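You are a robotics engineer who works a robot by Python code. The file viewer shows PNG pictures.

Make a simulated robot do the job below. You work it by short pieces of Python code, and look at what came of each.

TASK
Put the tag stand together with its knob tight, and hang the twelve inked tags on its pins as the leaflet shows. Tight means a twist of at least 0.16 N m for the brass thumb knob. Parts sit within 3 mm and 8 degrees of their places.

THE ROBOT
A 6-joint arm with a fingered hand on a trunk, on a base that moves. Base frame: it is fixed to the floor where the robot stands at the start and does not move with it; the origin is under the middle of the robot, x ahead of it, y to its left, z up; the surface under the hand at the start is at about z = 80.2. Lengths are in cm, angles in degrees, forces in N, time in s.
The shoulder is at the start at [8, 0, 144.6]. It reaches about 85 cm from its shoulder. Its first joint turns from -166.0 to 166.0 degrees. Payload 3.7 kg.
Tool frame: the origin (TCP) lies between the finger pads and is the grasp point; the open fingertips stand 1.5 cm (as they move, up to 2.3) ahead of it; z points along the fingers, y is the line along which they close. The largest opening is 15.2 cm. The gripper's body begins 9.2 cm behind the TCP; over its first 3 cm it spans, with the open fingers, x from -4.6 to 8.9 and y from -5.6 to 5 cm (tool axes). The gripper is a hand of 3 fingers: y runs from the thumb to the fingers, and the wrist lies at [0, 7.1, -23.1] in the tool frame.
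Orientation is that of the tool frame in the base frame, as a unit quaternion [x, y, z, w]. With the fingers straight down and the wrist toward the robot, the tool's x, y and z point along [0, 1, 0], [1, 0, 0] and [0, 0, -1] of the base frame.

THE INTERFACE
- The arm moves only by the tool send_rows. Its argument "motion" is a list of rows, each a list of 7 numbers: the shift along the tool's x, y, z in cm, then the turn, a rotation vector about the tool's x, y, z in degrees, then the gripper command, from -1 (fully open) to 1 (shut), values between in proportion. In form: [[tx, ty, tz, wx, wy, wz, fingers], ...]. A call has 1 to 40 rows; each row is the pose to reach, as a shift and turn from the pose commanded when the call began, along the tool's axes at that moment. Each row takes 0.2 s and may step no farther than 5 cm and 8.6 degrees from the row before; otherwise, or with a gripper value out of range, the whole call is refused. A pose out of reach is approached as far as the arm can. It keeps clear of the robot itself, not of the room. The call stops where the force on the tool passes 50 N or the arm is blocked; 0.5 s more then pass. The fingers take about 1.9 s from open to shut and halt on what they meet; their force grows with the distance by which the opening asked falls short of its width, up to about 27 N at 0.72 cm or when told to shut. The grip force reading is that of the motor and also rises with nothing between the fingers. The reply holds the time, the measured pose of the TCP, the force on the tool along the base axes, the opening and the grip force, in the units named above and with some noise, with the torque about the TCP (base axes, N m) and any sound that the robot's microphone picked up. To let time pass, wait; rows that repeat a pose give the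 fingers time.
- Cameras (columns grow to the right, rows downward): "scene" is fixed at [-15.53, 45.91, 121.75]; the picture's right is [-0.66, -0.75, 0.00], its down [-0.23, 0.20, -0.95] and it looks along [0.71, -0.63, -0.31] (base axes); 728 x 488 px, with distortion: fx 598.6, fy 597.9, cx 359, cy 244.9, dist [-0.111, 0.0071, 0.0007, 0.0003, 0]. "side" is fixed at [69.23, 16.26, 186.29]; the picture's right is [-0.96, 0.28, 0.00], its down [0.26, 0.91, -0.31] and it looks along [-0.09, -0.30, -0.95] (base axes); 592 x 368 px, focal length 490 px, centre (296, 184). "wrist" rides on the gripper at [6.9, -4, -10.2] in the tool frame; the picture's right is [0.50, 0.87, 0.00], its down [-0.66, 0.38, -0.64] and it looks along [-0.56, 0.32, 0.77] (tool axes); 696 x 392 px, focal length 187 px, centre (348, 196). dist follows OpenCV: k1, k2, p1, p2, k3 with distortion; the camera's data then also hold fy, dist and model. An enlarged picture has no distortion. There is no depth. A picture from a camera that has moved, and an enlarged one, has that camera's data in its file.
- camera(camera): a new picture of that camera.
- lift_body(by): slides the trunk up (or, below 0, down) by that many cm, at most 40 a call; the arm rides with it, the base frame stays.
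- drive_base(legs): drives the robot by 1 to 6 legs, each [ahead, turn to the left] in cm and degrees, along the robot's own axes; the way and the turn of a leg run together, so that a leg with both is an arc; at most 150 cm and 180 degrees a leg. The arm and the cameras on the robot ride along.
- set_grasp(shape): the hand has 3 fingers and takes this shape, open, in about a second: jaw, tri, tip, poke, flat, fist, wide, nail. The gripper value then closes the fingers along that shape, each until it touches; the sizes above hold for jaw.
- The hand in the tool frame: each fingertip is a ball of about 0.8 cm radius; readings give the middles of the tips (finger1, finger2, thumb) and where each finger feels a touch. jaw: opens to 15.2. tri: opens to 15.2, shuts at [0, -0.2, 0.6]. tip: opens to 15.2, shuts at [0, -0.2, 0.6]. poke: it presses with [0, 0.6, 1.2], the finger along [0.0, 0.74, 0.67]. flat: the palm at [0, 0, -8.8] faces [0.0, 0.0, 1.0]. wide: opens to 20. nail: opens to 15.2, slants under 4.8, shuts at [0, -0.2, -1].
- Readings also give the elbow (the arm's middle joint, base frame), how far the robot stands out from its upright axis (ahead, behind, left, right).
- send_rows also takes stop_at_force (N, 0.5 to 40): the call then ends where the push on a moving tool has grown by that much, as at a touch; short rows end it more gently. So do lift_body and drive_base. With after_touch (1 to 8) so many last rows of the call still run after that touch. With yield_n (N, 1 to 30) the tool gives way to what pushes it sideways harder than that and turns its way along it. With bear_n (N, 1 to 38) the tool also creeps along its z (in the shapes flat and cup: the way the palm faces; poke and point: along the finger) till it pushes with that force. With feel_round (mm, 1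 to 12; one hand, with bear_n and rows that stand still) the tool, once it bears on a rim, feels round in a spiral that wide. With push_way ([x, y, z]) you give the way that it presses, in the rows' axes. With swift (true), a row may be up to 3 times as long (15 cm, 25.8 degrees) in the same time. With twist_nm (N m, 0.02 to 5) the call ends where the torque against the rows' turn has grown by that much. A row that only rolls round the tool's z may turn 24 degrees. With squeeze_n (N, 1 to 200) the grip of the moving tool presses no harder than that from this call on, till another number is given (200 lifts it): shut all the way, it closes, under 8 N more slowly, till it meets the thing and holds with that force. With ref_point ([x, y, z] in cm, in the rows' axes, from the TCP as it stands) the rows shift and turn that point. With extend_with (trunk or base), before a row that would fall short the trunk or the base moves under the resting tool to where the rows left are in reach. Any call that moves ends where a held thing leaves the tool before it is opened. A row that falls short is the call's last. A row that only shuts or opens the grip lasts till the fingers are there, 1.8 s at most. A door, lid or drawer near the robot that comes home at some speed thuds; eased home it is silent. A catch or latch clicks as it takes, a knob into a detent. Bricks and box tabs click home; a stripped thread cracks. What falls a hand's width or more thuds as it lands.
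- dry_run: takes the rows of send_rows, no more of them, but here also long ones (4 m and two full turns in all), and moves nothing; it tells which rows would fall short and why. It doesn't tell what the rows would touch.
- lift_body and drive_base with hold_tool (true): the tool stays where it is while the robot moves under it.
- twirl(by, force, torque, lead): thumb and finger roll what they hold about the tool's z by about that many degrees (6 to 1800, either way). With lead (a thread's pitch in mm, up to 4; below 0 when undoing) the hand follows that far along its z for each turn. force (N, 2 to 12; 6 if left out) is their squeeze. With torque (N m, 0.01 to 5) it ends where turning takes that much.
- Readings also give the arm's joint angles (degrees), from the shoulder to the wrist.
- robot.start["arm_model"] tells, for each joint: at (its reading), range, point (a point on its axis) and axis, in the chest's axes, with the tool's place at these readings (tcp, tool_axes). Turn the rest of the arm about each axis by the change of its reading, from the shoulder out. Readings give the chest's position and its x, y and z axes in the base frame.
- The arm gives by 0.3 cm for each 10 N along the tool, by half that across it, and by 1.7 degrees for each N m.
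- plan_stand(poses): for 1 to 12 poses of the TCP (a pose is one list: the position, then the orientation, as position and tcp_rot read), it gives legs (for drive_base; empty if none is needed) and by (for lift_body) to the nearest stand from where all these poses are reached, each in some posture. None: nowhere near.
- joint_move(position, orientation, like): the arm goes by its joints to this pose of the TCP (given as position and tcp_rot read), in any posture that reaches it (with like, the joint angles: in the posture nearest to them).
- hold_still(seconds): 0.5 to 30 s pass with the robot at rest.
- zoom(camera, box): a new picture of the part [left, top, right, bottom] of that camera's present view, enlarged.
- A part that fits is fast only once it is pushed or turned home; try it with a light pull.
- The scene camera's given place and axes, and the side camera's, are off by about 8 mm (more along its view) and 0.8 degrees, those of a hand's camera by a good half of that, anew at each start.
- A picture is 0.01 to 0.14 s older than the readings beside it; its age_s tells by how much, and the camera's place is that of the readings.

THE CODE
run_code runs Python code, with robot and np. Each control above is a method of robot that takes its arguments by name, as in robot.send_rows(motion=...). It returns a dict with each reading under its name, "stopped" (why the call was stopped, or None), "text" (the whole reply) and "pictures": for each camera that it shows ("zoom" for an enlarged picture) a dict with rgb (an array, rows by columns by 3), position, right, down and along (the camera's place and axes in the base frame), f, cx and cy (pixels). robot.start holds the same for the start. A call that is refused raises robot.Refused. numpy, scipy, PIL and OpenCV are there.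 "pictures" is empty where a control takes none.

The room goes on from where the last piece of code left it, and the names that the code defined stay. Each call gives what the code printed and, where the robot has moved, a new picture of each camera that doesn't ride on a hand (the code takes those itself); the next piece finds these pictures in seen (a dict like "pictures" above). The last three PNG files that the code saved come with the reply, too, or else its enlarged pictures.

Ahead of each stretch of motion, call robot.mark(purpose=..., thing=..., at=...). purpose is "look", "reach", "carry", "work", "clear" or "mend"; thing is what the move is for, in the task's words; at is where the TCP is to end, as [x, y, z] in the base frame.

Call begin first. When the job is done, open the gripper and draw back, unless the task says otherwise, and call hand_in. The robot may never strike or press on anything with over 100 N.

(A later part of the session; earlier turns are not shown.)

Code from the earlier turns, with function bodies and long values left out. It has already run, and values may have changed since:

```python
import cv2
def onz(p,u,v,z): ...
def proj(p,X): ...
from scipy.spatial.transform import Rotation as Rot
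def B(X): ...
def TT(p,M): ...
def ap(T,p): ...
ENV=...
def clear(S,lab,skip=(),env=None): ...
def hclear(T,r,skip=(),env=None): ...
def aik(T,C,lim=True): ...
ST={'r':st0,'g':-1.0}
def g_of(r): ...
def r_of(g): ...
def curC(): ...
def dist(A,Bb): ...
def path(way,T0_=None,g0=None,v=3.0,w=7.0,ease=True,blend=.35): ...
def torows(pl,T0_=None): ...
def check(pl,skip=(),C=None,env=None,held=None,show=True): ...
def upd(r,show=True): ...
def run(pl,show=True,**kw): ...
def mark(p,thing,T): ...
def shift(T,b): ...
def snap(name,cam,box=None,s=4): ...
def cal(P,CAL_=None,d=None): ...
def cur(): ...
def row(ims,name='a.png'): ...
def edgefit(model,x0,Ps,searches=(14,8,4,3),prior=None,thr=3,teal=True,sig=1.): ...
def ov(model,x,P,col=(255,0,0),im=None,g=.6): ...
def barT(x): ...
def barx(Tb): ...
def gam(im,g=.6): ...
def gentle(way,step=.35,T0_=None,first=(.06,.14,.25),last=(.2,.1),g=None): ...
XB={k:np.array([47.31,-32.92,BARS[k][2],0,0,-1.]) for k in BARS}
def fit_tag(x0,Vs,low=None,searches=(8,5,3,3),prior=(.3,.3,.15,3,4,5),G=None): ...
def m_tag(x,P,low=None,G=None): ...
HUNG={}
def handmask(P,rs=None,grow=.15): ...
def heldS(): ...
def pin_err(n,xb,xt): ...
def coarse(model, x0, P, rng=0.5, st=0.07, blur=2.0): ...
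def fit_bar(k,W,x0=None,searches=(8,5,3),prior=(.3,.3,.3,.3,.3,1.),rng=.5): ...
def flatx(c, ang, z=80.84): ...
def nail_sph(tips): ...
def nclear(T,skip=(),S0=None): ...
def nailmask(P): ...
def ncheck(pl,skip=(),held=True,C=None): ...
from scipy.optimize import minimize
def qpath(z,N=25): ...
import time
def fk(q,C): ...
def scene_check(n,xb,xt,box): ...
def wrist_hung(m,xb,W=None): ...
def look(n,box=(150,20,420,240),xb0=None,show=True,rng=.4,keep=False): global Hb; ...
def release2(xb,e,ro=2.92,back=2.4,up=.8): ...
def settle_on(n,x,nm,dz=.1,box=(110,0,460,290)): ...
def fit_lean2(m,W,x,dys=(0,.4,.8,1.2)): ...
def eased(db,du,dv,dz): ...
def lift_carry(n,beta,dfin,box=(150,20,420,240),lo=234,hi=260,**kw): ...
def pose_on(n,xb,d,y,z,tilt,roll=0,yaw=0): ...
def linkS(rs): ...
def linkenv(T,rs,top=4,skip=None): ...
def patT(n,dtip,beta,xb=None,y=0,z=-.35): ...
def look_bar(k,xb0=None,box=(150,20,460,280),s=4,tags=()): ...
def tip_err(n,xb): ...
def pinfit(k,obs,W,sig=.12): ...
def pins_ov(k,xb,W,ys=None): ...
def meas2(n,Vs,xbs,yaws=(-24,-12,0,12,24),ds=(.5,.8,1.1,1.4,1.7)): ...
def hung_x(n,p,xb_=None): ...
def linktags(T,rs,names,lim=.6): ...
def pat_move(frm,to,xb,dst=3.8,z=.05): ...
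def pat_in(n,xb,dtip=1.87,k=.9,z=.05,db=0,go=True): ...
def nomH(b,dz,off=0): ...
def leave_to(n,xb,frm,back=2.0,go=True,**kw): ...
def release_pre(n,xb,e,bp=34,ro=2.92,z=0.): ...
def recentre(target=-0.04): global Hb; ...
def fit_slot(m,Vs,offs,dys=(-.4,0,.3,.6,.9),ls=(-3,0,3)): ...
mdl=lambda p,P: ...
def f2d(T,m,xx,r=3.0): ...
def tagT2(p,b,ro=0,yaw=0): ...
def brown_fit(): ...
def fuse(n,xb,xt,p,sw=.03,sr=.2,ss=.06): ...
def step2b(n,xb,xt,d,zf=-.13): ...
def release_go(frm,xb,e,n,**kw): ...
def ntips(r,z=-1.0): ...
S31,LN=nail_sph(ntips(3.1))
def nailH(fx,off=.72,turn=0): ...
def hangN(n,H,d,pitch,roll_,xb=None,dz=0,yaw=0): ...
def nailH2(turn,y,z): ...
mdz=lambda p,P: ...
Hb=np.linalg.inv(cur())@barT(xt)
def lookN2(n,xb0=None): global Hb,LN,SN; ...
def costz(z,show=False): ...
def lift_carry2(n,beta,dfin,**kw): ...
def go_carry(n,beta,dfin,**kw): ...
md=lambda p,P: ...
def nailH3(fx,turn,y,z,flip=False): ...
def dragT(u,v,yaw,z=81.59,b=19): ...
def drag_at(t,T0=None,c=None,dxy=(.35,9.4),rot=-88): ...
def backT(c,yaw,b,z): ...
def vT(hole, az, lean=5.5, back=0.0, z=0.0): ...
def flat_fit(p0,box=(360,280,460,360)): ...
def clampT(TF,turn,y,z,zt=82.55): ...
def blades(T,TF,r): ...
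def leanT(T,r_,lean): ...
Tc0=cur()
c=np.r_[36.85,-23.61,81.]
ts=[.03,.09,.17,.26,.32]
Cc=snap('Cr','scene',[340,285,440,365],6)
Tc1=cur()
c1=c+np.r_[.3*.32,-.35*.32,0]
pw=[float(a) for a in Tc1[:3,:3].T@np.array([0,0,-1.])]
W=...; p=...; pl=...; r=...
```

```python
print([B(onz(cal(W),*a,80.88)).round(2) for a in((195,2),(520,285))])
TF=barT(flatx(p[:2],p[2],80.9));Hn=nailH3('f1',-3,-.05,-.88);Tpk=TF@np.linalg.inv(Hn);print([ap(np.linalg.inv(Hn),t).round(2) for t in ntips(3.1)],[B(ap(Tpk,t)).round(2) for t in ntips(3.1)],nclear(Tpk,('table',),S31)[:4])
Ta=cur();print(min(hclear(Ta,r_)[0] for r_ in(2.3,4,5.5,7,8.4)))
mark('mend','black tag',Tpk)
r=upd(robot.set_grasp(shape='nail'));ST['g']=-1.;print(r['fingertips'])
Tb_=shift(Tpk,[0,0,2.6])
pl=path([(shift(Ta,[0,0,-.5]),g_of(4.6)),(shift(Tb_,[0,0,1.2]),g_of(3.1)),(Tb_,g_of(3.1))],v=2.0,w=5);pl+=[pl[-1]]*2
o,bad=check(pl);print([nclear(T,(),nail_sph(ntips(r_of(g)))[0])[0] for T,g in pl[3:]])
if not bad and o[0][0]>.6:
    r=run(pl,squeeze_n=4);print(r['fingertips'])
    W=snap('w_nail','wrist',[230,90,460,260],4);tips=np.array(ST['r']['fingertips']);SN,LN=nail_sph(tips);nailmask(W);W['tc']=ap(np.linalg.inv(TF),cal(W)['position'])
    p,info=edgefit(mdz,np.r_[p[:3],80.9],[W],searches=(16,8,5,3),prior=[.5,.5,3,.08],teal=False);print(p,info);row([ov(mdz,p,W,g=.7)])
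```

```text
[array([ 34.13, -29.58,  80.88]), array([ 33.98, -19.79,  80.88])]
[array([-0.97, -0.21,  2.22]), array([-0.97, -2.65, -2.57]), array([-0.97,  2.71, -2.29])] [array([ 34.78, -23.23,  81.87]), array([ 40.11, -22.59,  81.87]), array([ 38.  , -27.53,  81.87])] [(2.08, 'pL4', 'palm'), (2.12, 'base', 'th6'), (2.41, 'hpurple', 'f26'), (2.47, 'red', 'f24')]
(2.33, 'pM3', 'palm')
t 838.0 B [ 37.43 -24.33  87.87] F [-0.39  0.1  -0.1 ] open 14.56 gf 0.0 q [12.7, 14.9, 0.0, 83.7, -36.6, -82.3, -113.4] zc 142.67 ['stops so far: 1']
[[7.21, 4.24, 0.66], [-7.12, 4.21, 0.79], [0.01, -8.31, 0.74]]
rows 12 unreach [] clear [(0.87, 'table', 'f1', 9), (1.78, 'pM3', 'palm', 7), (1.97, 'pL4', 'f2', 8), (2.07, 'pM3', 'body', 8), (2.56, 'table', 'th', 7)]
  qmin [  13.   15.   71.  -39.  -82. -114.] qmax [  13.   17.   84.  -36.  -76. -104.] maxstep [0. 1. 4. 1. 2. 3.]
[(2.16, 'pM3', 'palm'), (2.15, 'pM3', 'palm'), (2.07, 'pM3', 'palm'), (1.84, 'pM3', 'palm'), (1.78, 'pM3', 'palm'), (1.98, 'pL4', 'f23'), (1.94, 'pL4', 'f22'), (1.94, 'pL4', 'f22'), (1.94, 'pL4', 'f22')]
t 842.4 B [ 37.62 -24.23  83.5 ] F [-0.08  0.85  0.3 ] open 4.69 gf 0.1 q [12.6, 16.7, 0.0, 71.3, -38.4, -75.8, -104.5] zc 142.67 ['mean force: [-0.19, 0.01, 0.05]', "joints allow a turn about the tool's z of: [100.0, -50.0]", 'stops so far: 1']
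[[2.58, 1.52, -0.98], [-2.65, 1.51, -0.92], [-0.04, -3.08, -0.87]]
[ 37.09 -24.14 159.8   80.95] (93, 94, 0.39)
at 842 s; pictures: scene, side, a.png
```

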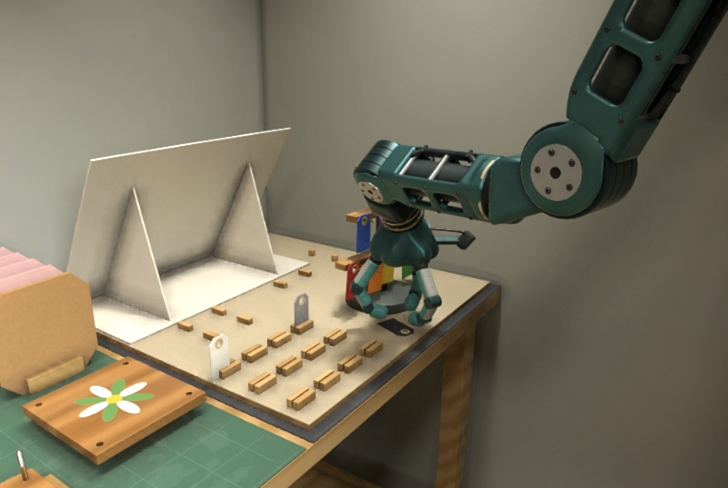

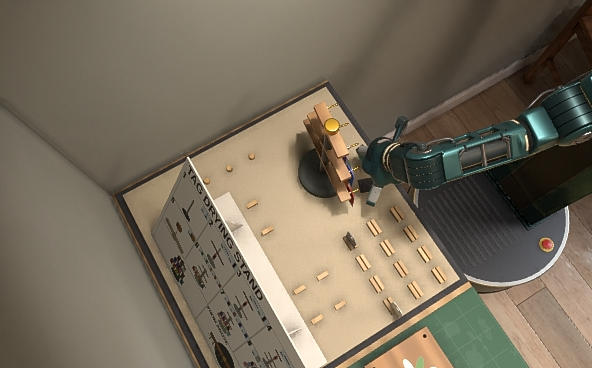

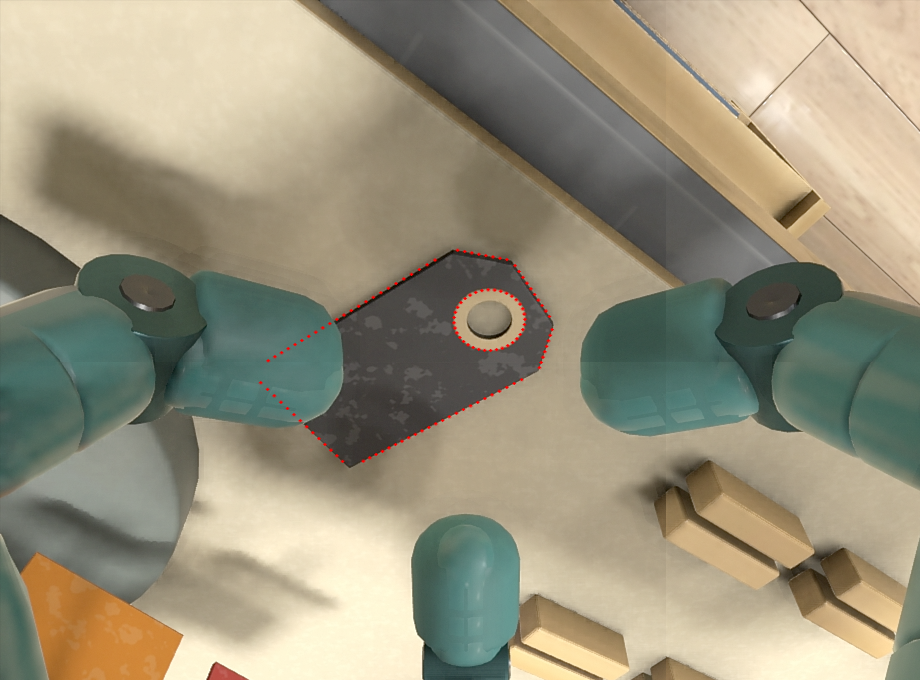

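```python
Hn=nailH3('f1',0,.03,-.82);TF=barT(flatx(p[:2],p[2],p[3]));Tpk=TF@np.linalg.inv(Hn);print(B(Tpk[:3,3])-B(cur()[:3,3]),dist(Tpk,cur()))
Ta=shift(Tpk,[0,0,1.2]);Tb_=shift(Tpk,[0,0,-.6])
pl=gentle([Ta],step=.6,first=(.2,.4),last=(.35,))+gentle([Tb_],T0_=Ta,step=.15,first=(.25,.2),last=())
r=run(pl,stop_at_force=2.5);print(r.get('touch'),r['fingertips'])
W=snap('w_nail2','wrist',[250,120,440,270],5);Cc=snap('Cs','scene',[340,290,440,365],6)
tips=np.array(ST['r']['fingertips']);SN,LN=nail_sph(tips);nailmask(W);W['tc']=ap(np.linalg.inv(TF),cal(W)['position'])
p,info=edgefit(mdz,p,[W],searches=(16,8,5,3),prior=[.5,.5,3,.3],teal=False);print(p,info)
TF=barT(flatx(p[:2],p[2],p[3]));H1=np.linalg.inv(cur())@TF;print(H1[:3,3],[ap(np.linalg.inv(H1),t).round(2) for t in tips])
row([ov(mdz,p,W,g=.8),gam(Cc['rgb'],.8)])
```

```text
[ 0.1  -0.18 -2.55] (np.float64(2.5594135863801357), np.float64(2.919349221118533))
t 845.3 B [ 37.77 -24.62  80.93] F [-0.43 -0.82 -0.1 ] open 4.72 gf 0.1 q [12.9, 17.4, 0.0, 64.5, -39.5, -68.8, -103.1] zc 142.7 ['touch: [[2.13, 1.69, -0.03], -, -]', "joints allow a turn about the tool's z of: [70.0, -50.0]", 'stops so far: 1', "stopped in row 12: the force on the tool changed by as much as was asked; the commanded pose now lies on the row's line, as far along as the tool got"]
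[[2.13, 1.69, -0.03], None, None] [[2.82, 1.62, -0.97], [-2.66, 1.63, -1.0], [-0.02, -3.22, -0.94]]
[ 36.92 -24.09 159.92  81.02] (103, 105, 0.44)
[ 0.73  0.53 -0.01] [array([-0.96,  0.1 ,  2.35]), array([-0.98, -2.66, -2.38]), array([-0.95,  2.86, -2.53])]
at 845 s; pictures: scene, side, a.png
```

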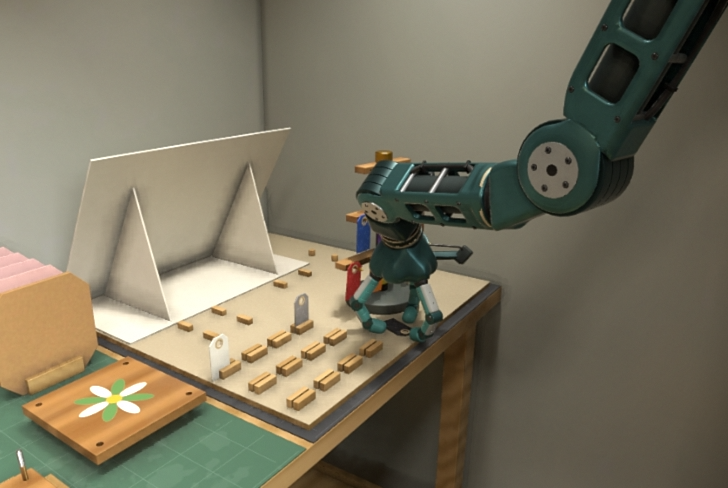

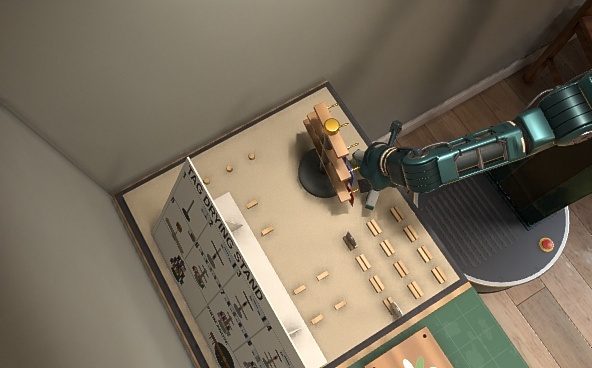

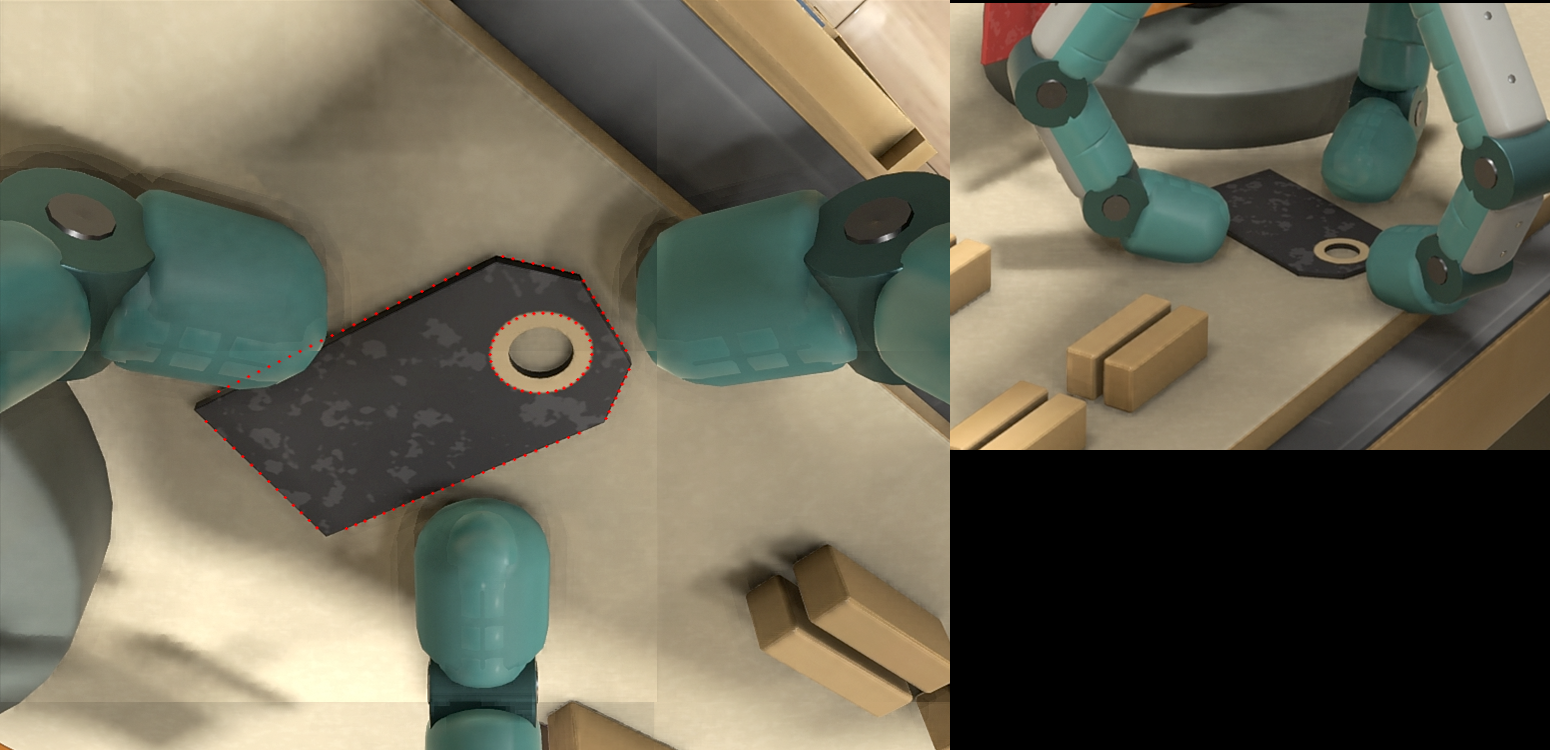

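```python
print(B(cur()[:3,2]))
r=upd(robot.send_rows(motion=[[0,0,0,0,0,0,ST['g']]]*4,bear_n=3));print(r.get('touch'),r['fingertips'],B(cur()[:3,2]))
t=r.get('touch') or []
if sum(a is not None for a in t)>=2:
    r=upd(robot.send_rows(motion=[[0,0,0,0,0,0,1.0]]*3,bear_n=3,squeeze_n=5));ST['g']=1.0;print(r.get('touch'),r['fingertips'])
W=snap('w_nail3','wrist',[250,120,440,270],5);Cc=snap('Cs','scene',[340,290,440,365],6)
row([gam(W['rgb'],.8),gam(Cc['rgb'],.8)])
```

```text
[-0. -0. -1.]
t 846.5 B [ 37.76 -24.62  80.89] F [-0.44 -0.09  3.2 ] open 4.72 gf 0.1 q [12.9, 17.4, 0.0, 64.3, -39.5, -68.7, -103.0] zc 142.68 ['mean force: [-0.68, 0.41, 2.33]', 'touch: [[2.18, 1.54, -0.17], [-2.15, 1.51, -0.27], [-0.12, -2.94, -0.17]]', "joints allow a turn about the tool's z of: [60.0, -50.0]", 'stops so far: 1']
[[2.18, 1.54, -0.17], [-2.15, 1.51, -0.27], [-0.12, -2.94, -0.17]] [[2.64, 1.56, -0.95], [-2.63, 1.55, -1.05], [0.03, -3.15, -0.98]] [-0. -0. -1.]
t 847.6 B [ 37.8  -24.62  80.85] F [-1.06  1.43  4.  ] open 3.55 gf 5.7 q [12.9, 17.5, 0.0, 64.1, -39.6, -68.5, -102.9] zc 142.68 ['mean force: [-0.36, -0.04, 3.03]', 'touch: [[1.73, 0.83, -0.29], [-2.03, 0.84, -0.34], [-0.4, -2.27, -0.21]]', "joints allow a turn about the tool's z of: [60.0, -50.0]", 'stops so far: 1']
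[[1.73, 0.83, -0.29], [-2.03, 0.84, -0.34], [-0.4, -2.27, -0.21]] [[2.07, 1.18, -0.99], [-2.32, 1.3, -0.94], [0.01, -2.64, -0.97]]
at 848 s; pictures: scene, side, a.png
```

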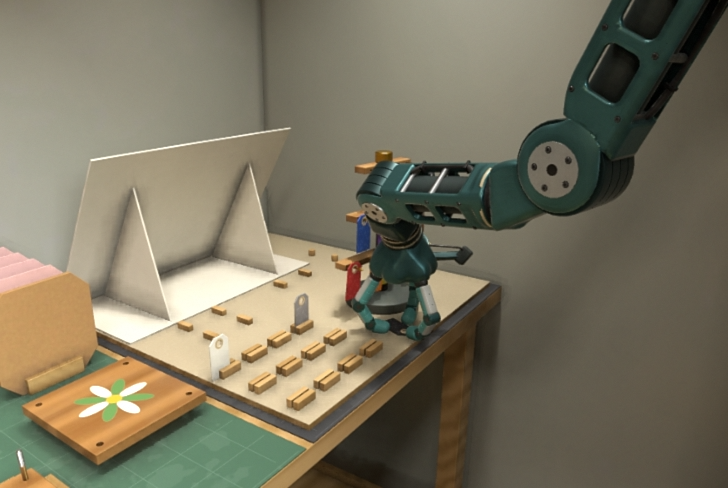

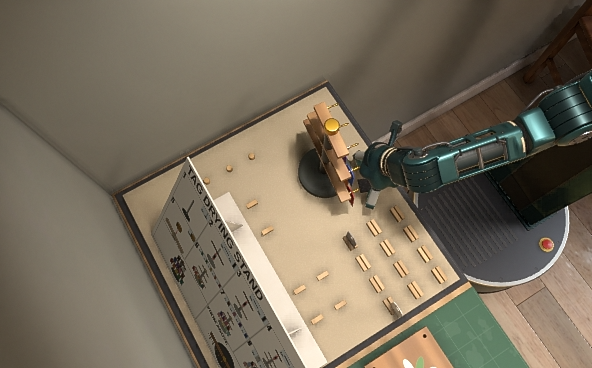

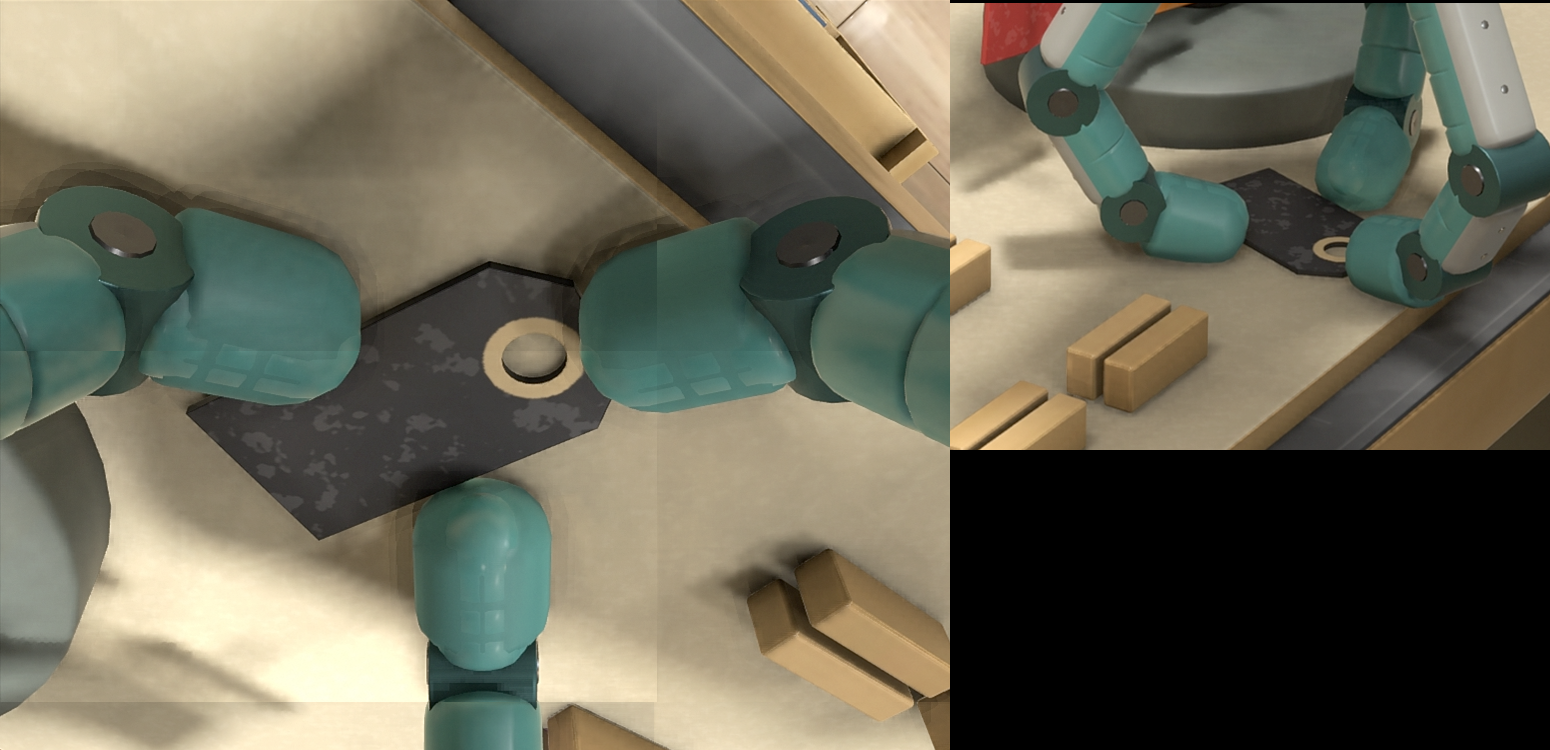

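```python
Hprev=Hb.copy()
r=upd(robot.send_rows(motion=[[0,0,-z,0,0,0,1.0] for z in(.4,1.0,1.3,1.3)]));print(r.get('touch'),r['fingertips'])
W=snap('w_nail4','wrist',[250,120,440,270],5);Cc=snap('Cs','scene',[340,280,440,365],6)
tips=np.array(ST['r']['fingertips']);SN,LN=nail_sph(tips);nailmask(W)
x0=barx(cur()@H1@TT(np.array([-.15,0,-.2]),np.eye(3)));W['tc']=ap(np.linalg.inv(barT(x0)),cal(W)['position'])
best=None
for a in(-4,0,4):
    x1,_=coarse(lambda x,P:m_tag(x,P),barx(barT(x0)@TT(np.zeros(3),Rot.from_euler('x',a,degrees=True).as_matrix())),W,.35,.05,blur=1.2)
    c_=fit_tag(x1,[W],prior=(.2,.2,.2,3,3,3),searches=(10,6,3))
    if best is None or c_[1][0]>best[1][0]:best=c_
xt,info=best;Hb=np.linalg.inv(cur())@barT(xt);print(Hb,info)
print([ap(np.linalg.inv(Hb),np.array(t)).round(2) for t in (ST['r'].get('touch') or []) if t],[ap(np.linalg.inv(Hb),t).round(2) for t in tips])
row([ov(lambda x,P:m_tag(x,P),xt,W,g=.8),gam(Cc['rgb'],.8)])
```

```text
t 848.7 B [ 37.87 -24.61  82.04] F [ 0.11 -0.34 -0.2 ] open 3.43 gf 3.4 q [12.9, 17.0, 0.0, 67.4, -38.9, -70.7, -104.9] zc 142.68 ['touch: [[1.49, 0.93, -0.25], [-2.06, 0.61, -0.14], [-0.49, -2.1, -0.23]]', "joints allow a turn about the tool's z of: [80.0, -50.0]", 'stops so far: 1']
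[[1.49, 0.93, -0.25], [-2.06, 0.61, -0.14], [-0.49, -2.1, -0.23]] [[2.0, 1.17, -1.02], [-2.32, 1.3, -0.94], [0.01, -2.64, -0.97]]
[[ 0.01  0.5   0.86  0.61]
 [ 0.02 -0.86  0.5   0.44]
 [ 1.    0.01 -0.02 -0.05]
 [ 0.    0.    0.    1.  ]] (69, 73, 0.45)
[array([-0.18,  0.02,  1.01]), array([-0.11, -1.48, -2.22]), array([-0.23,  1.65, -2.22])] [array([-0.94,  0.06,  1.59]), array([-0.9 , -2.22, -2.08]), array([-0.97,  2.36, -2.05])]
at 849 s; pictures: scene, side, a.png
```

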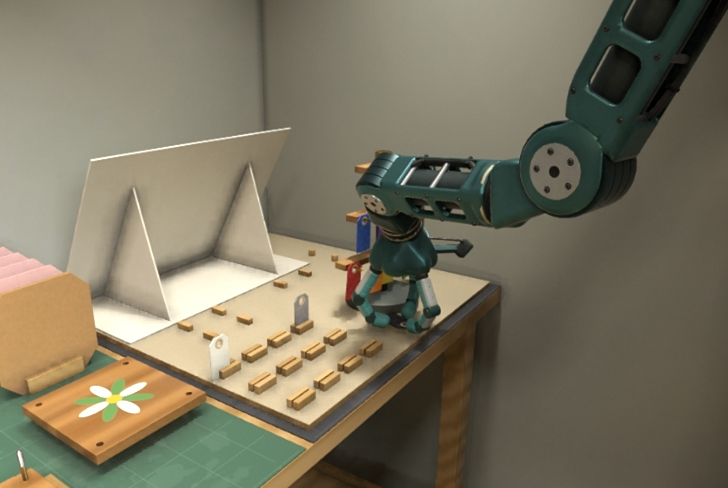

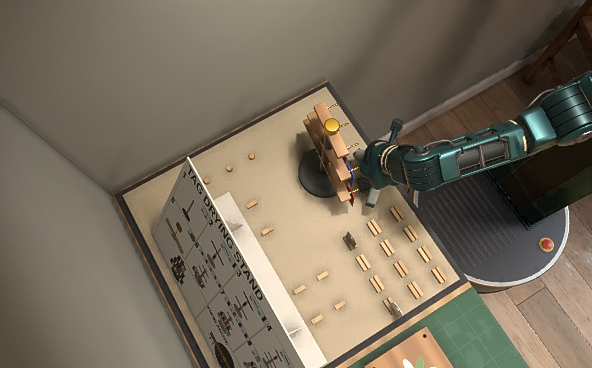

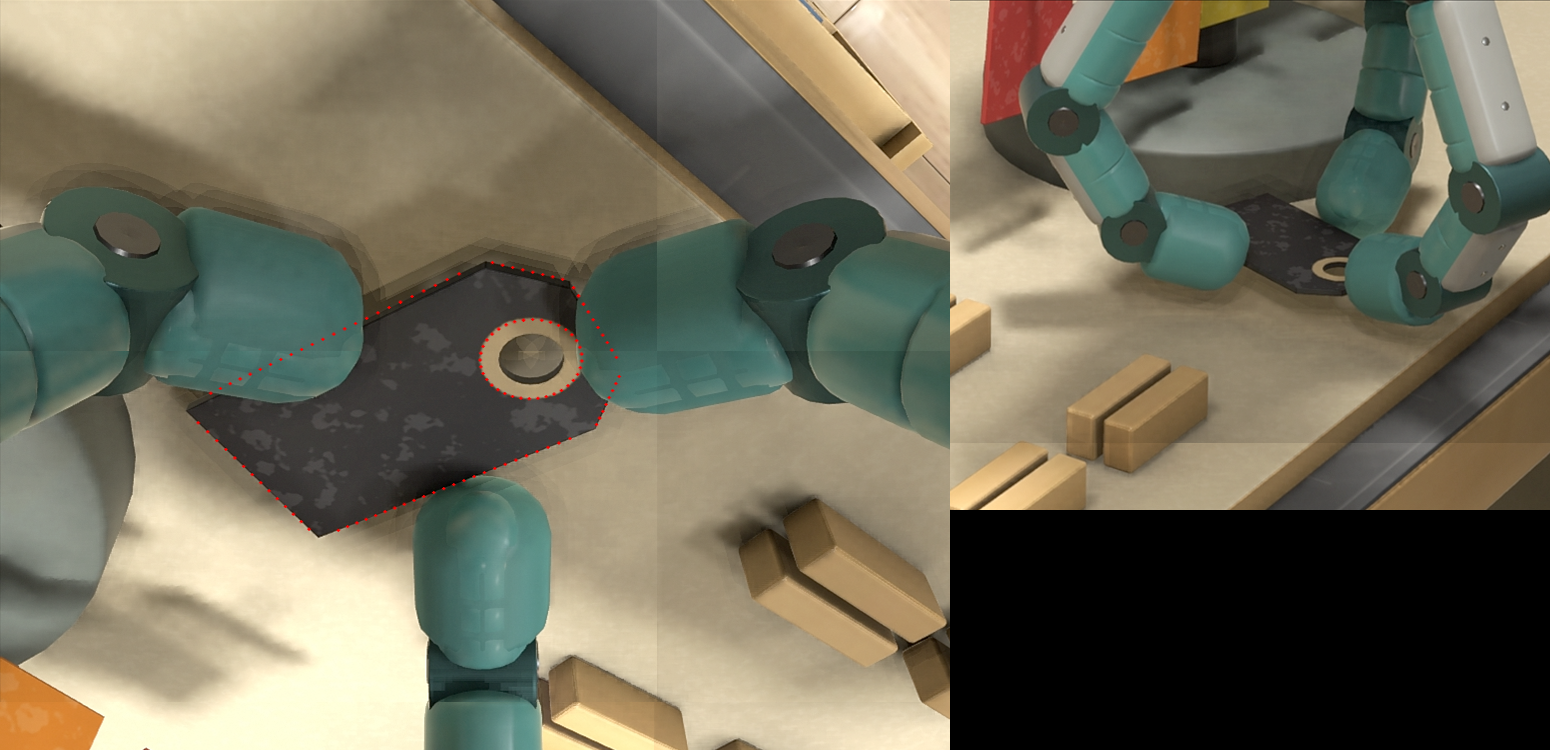

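```python
W0=W;r=upd(robot.hold_still(seconds=1.5));W=snap('w_nail5','wrist',[250,120,440,270],5);nailmask(W);W['tc']=W0['tc']
x2,i2=fit_tag(barx(cur()@Hb),[W],prior=(.2,.2,.2,3,3,3),searches=(8,5,3));H2=np.linalg.inv(cur())@barT(x2);print(H2[:3,3]-Hb[:3,3],dist(H2,Hb),i2,r.get('touch'))
d=cv2.phaseCorrelate(np.float32(W0['rgb'][300:420,460:575,1]),np.float32(W['rgb'][300:420,460:575,1]));print(d)
C=curC();T0=cur();PIT,ROL=12,0
Ta=shift(T0,[-.6,-.1,4.5]);Tp1=hangN('black',Hb,5.4,PIT,ROL,dz=0);Tp2=hangN('black',Hb,3.3,PIT,ROL)
qa=aik(Ta,C);qb=aik(Tp1,C);print(qa.round(),qb.round(),dist(fk(qb,C)[0],Tp1))
E2={k:ENV[k] for k in ENV if k in('table','wall','spP','base','post','grey')+tuple(HUNG) or k[:2] in('pL','pM','pS') or k[:3]=='bar'}
HS=heldS()[[0,4,20,24,25,26]];SA=np.vstack([SN,HS]);LA_=LN+['held']*len(HS)
def costz(z,show=False):
    Q=qpath(z,15);c=0;Ts=[fk(q,C)[0] for q in Q];P=np.array([B(T[:3,3]) for T in Ts]);mn=[]
    for T in Ts[1:-1]:
        S=SA.copy();S[:,:3]=ap(T,S[:,:3]);cl=clear(S,LA_,env=E2);mn.append(cl[0]);c+=sum(max(0,2.1-d)**2 for d,_,_ in cl[:4])*6
    c+=(np.maximum(0,36.5-P[:,0])**2).sum()*2+(np.maximum(0,P[:,2]-104)**2).sum()*.5
    c+=(np.diff(P,axis=0)**2).sum()*.5+sum(dist(a,b)[1]**2 for a,b in zip(Ts,Ts[1:]))*.004+(np.maximum(0,Q[:,4]+25)**2).sum()*.1+(np.maximum(0,-Q[:,4]-109)**2).sum()*.3
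    if show:
        for q,p_,T in zip(Q,P,Ts):print(q.round(),p_.round(1),B(T[:3,2]).round(2))
        print(sorted(mn)[:4])
    return c
t0=time.time();s=minimize(costz,np.zeros(12),method='BFGS',options=dict(maxiter=40,eps=.05));print(s.x.round(1),s.fun,time.time()-t0);costz(s.x,True)
```

```text
t 850.2 B [ 37.86 -24.62  82.04] F [-0.18  0.88 -0.3 ] open 3.44 gf 4.3 q [13.0, 17.0, 0.0, 67.4, -38.9, -70.7, -104.8] zc 142.68 ['mean force: [-0.03, -0.04, 0.16]', 'touch: [[1.59, 0.86, -0.31], [-2.12, 0.58, -0.14], [-0.55, -2.12, -0.17]]', 'stops so far: 1']
[ 0.01 -0.   -0.02] (np.float64(0.022947881643338466), np.float64(0.47103513820386333)) (66, 69, 0.31) [[1.59, 0.86, -0.31], [-2.12, 0.58, -0.14], [-0.55, -2.12, -0.17]]
((0.16636944227039407, 0.21511725891231492), 0.9337612432903714)
[  13.   15.   81.  -37.  -79. -112.] [ 46.  -1. 107.  59. -86.   4.] (np.float64(0.01804610253451099), np.float64(0.008472995902562225))
[ 8.7 -7.4 14.1 -0.3 -4.5 -1.4 -0.9 -2.8  5.2 -2.9  3.7 -0.7] 20.869933331897506 25.3601553440094
[  13.   15.   81.  -37.  -79. -112.] [ 37.3 -24.6  86.5] [-0. -0. -1.]
[  17.   11.   88.  -31.  -79. -104.] [ 37.2 -24.7  87.1] [ 0.17  0.08 -0.98]
[ 21.   7.  95. -26. -79. -97.] [ 37.2 -24.9  88.3] [ 0.33  0.13 -0.93]
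[ 25.   4. 100. -19. -80. -89.] [ 37.1 -25.   89.8] [ 0.48  0.16 -0.86]
[ 29.   2. 104. -13. -81. -81.] [ 37.2 -25.   91.4] [ 0.61  0.18 -0.77]
[ 32.   0. 107.  -5. -83. -72.] [ 37.3 -25.1  92.9] [ 0.72  0.18 -0.67]
[ 35.  -1. 108.   2. -85. -64.] [ 37.5 -25.2  94.2] [ 0.8   0.17 -0.58]
[ 38.  -1. 108.  10. -87. -55.] [ 37.9 -25.3  95.4] [ 0.86  0.15 -0.5 ]
[ 41.  -1. 107.  19. -89. -47.] [ 38.4 -25.6  96.4] [ 0.9   0.12 -0.42]
[ 43.  -0. 106.  26. -91. -38.] [ 38.9 -25.9  97.4] [ 0.93  0.08 -0.36]
[ 44.   0. 105.  34. -91. -29.] [ 39.4 -26.2  98.5] [ 0.95  0.03 -0.32]
[ 45.   0. 105.  41. -91. -21.] [ 39.9 -26.6  99.6] [ 0.96 -0.02 -0.28]
[ 46.  -0. 105.  47. -90. -12.] [ 40.3 -26.9 100.8] [ 0.97 -0.07 -0.25]
[ 46.  -1. 106.  53. -88.  -4.] [ 40.6 -27.  102.1] [ 0.97 -0.12 -0.23]
[ 46.  -1. 107.  59. -86.   4.] [ 40.8 -27.1 103.3] [ 0.96 -0.16 -0.22]
[(2.04, 'pM3', 'f24'), (2.05, 'pL4', 'f26'), (2.26, 'pM3', 'f24'), (2.62, 'pS2', 'f19')]
at 850 s; pictures: scene, side, 3478_zoom.png, 3479_zoom.png, 3480_zoom.png
```

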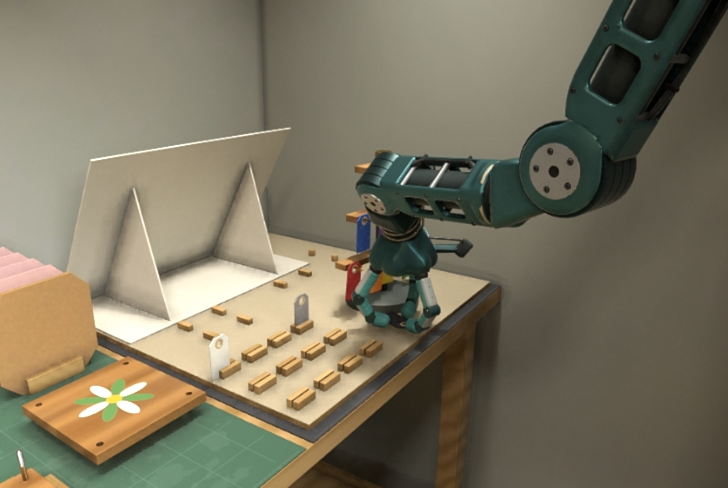

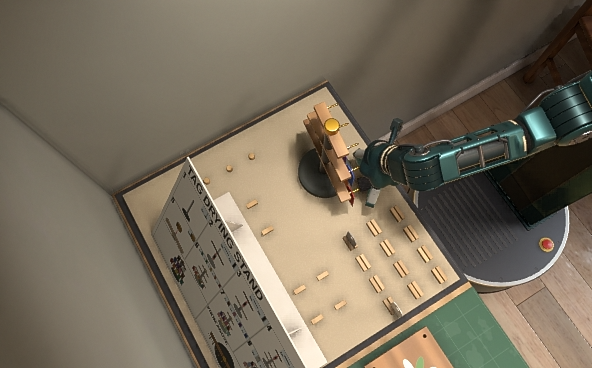

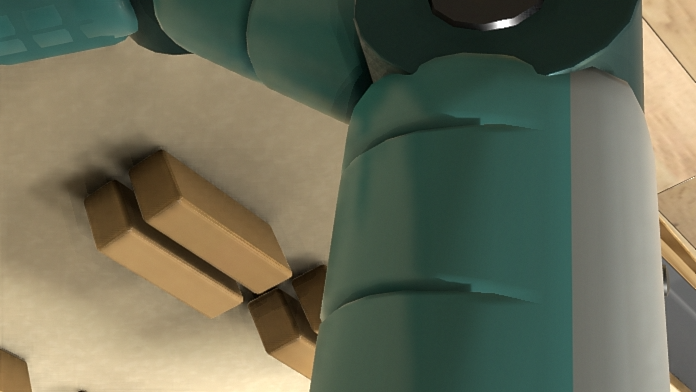

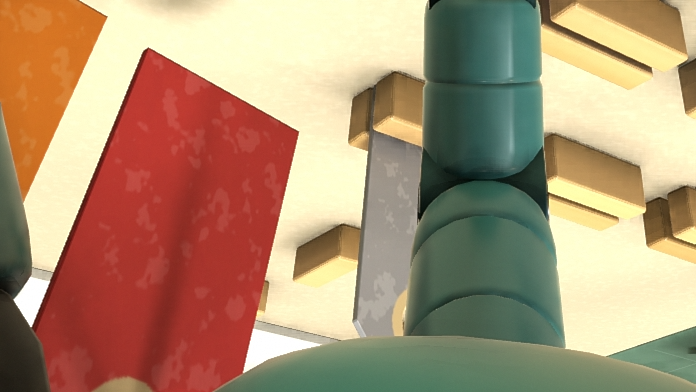

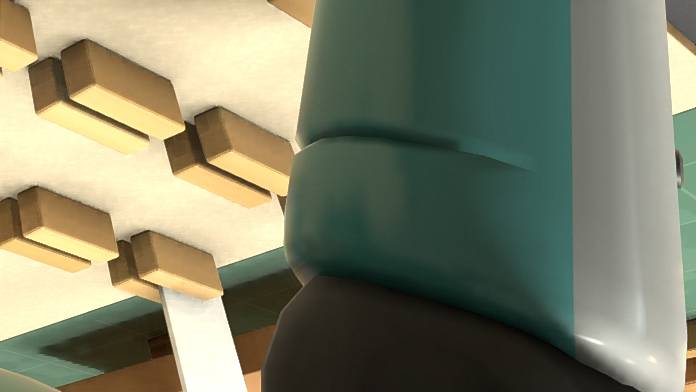

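```python
Tc_=cur();Q=qpath(s.x,13)
way=[(shift(Tc_,[-.3,0,2.2]),None),(shift(Ta,[0,0,-.7]),None)]+[(fk(q,C)[0],None) for q in Q[2:-1]]+[(Tp1,None),(Tp2,None)]
pl=path(way,v=1.8,w=6.5);pl+=[pl[-1]]
o,bad=ncheck(pl)
d=robot.dry_run(motion=torows(pl[:40]));print(d['text'])
if not bad and o[0][0]>.5 and len(pl)<=40:
    mark('carry','black tag',hangN('black',Hb,.7,PIT,ROL))
    r=run(pl);print(r.get('touch'),r['fingertips'],dist(cur(),Tp2))
    W,xt=lookN2('black');row([ov(lambda x,P:m_tag(x,P),xt,W,col=(255,255,0),im=pins_ov('S',XB['S'],W))],'a.png')
    Cc=snap('Cs','scene',[340,130,440,230],6);row([gam(Cc['rgb'],.7)],'b.png');print(pin_err('black',XB['S'],xt))
```

```text
34 unreach [] [(0.64, 'pS2', 'held', 32), (0.99, 'pS2', 'f1', 32), (1.84, 'pM3', 'f2', 7), (1.99, 'pM3', 'palm', 1), (2.0, 'pM3', 'body', 0), (2.0, 'table', 'held', 0), (2.02, 'pL4', 'f2', 4)] 
 q [  13.   -1.   70.  -38.  -92. -110.] [ 46.  16. 108.  58. -73.   5.] step [2. 2. 5. 4. 3. 5.]
every row is in reach
fingertips at the last pose, as now bent (base frame): [[48.0, -15.6, 105.8], [47.4, -17.9, 102.2], [47.0, -13.3, 102.2]]
t 857.5 B [ 42.55 -27.69 103.33] F [0.16 0.58 0.2 ] open 3.38 gf 5.3 q [44.6, 1.5, 0.0, 103.1, 58.1, -84.6, 4.7] zc 142.68 ['touch: [[1.47, 0.85, -0.31], [-2.04, 0.6, -0.15], [-0.49, -2.15, -0.3]]', "joints allow a turn about the tool's z of: [140.0, -180.0]", 'stops so far: 1']
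[[1.47, 0.85, -0.31], [-2.04, 0.6, -0.15], [-0.49, -2.15, -0.3]] [[2.07, 1.14, -1.07], [-2.32, 1.3, -0.94], [0.01, -2.64, -0.97]] (np.float64(0.2944444787200505), np.float64(0.0756968705493361))
(73, 76, 0.32) [ 0.59  0.41 -0.06]
[ 3.57 -0.09  0.06]
at 858 s; pictures: scene, side, a.png, b.png
```

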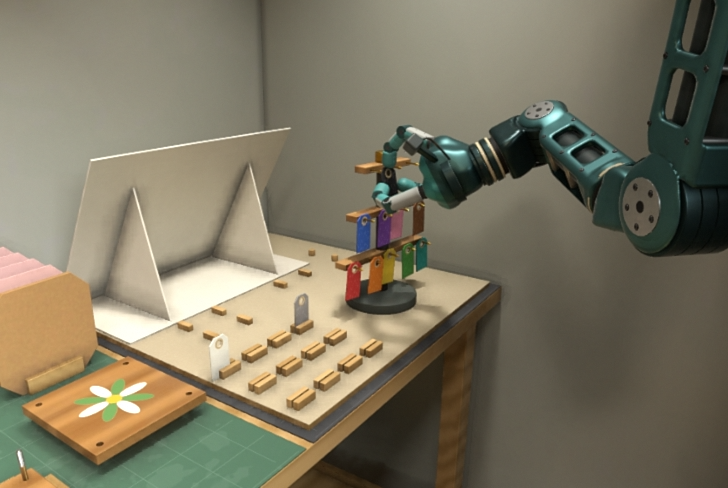

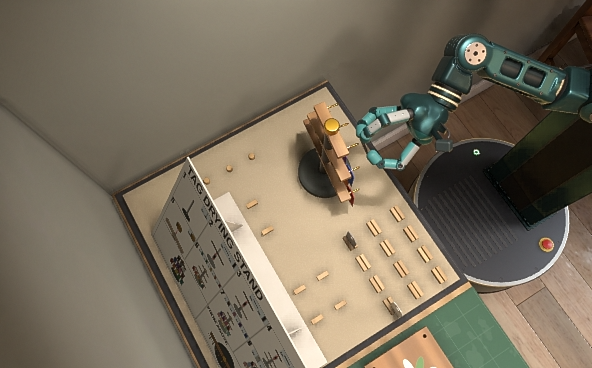

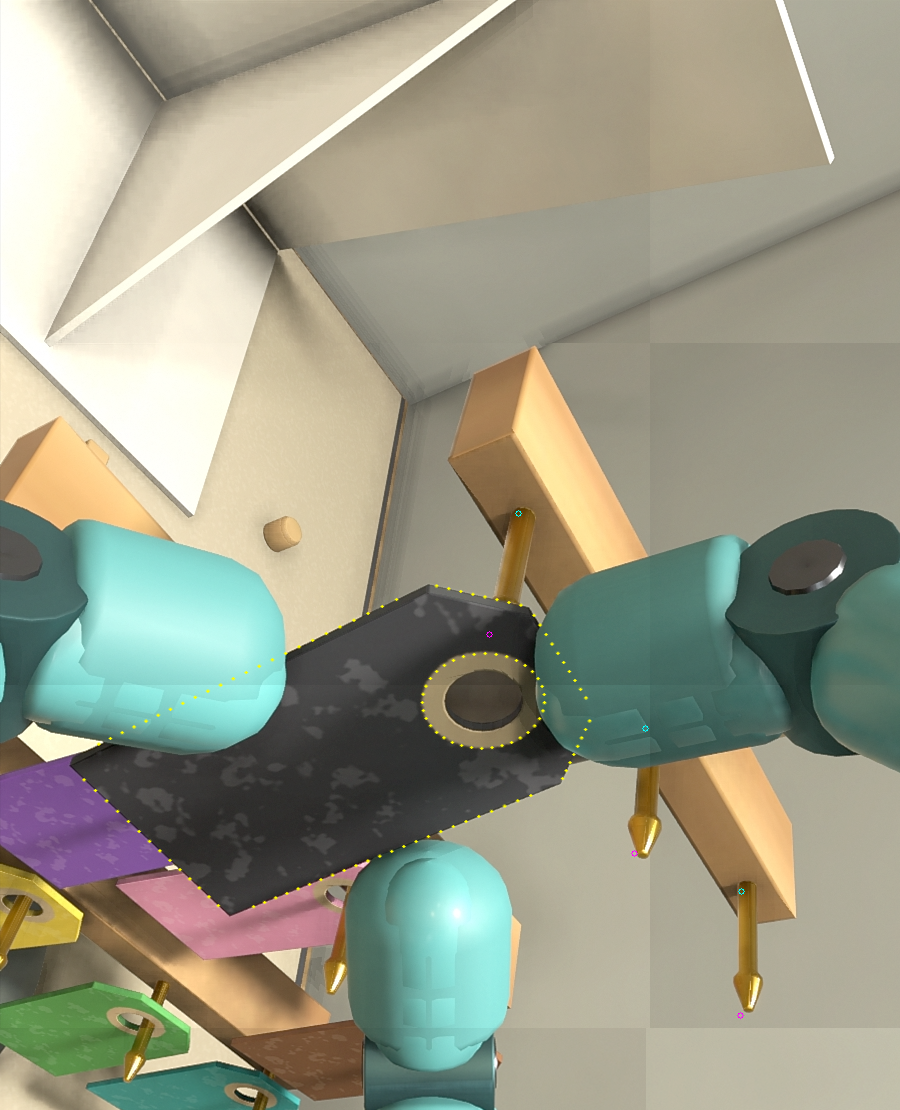

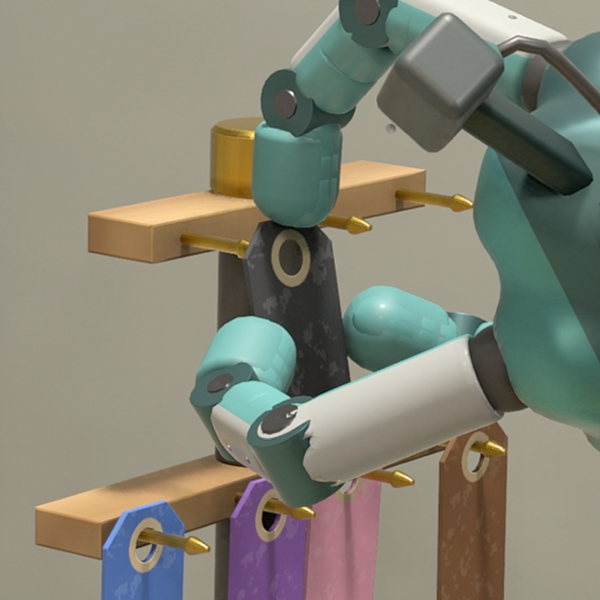

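```python
xb1=pinfit('S',[(0,np.array([644,856])),(-4.42,np.array([750,1010]))],W,sig=.2);print(pin_err('black',xb1,xt))
M0=W['hm'].copy();cv2.fillConvexPoly(M0,cv2.convexHull(np.int32(proj(cal(W),np.vstack(m_tag(xt,W)[:6])))),1);M0=cv2.dilate(M0,np.ones((9,9),np.uint8));Wb=dict(W);H_,W_=M0.shape
Wb['mask']=lambda x,y:M0[np.clip(y.astype(int),0,H_-1),np.clip(x.astype(int),0,W_-1)]==0
xb,i1,mm=fit_bar('S',Wb,xb1,rng=.2);print(xb-XB['S'],i1,pin_err('black',xb,xt));row([ov(mm,xb,Wb,col=(0,0,255),im=pins_ov('S',xb,W))],'a.png')
p=scene_check('black',xb,xt,[340,135,440,215]);xbf=fuse('black',xb,xt,p)
```

```text
[ 0.09 -0.19  0.08  0.73] [ 0.7 -1.1 -0.9  1.3  0.5 -0.9  0.4  1.8]
[ 3.64  0.14 -0.01]
[-0.05  0.08  0.13 -0.04 -0.16  1.63] (146, 149, 0.56) [ 3.39 -0.03 -0.05]
scene: tag right/up of the wrist estimate [0.01 0.02] (97, 106, 0.5) (68, 69, 0.45)
ray [ 0.69 -0.58 -0.44] shift [-0.02  0.02  0.01] res [ 0.   0.1 -0.1 -0.  -0.1] d,y,z [ 3.4  -0.02 -0.04] [-0.03  0.06  0.12 -0.04 -0.16  1.63]
at 858 s; pictures: a.png, b.png
```

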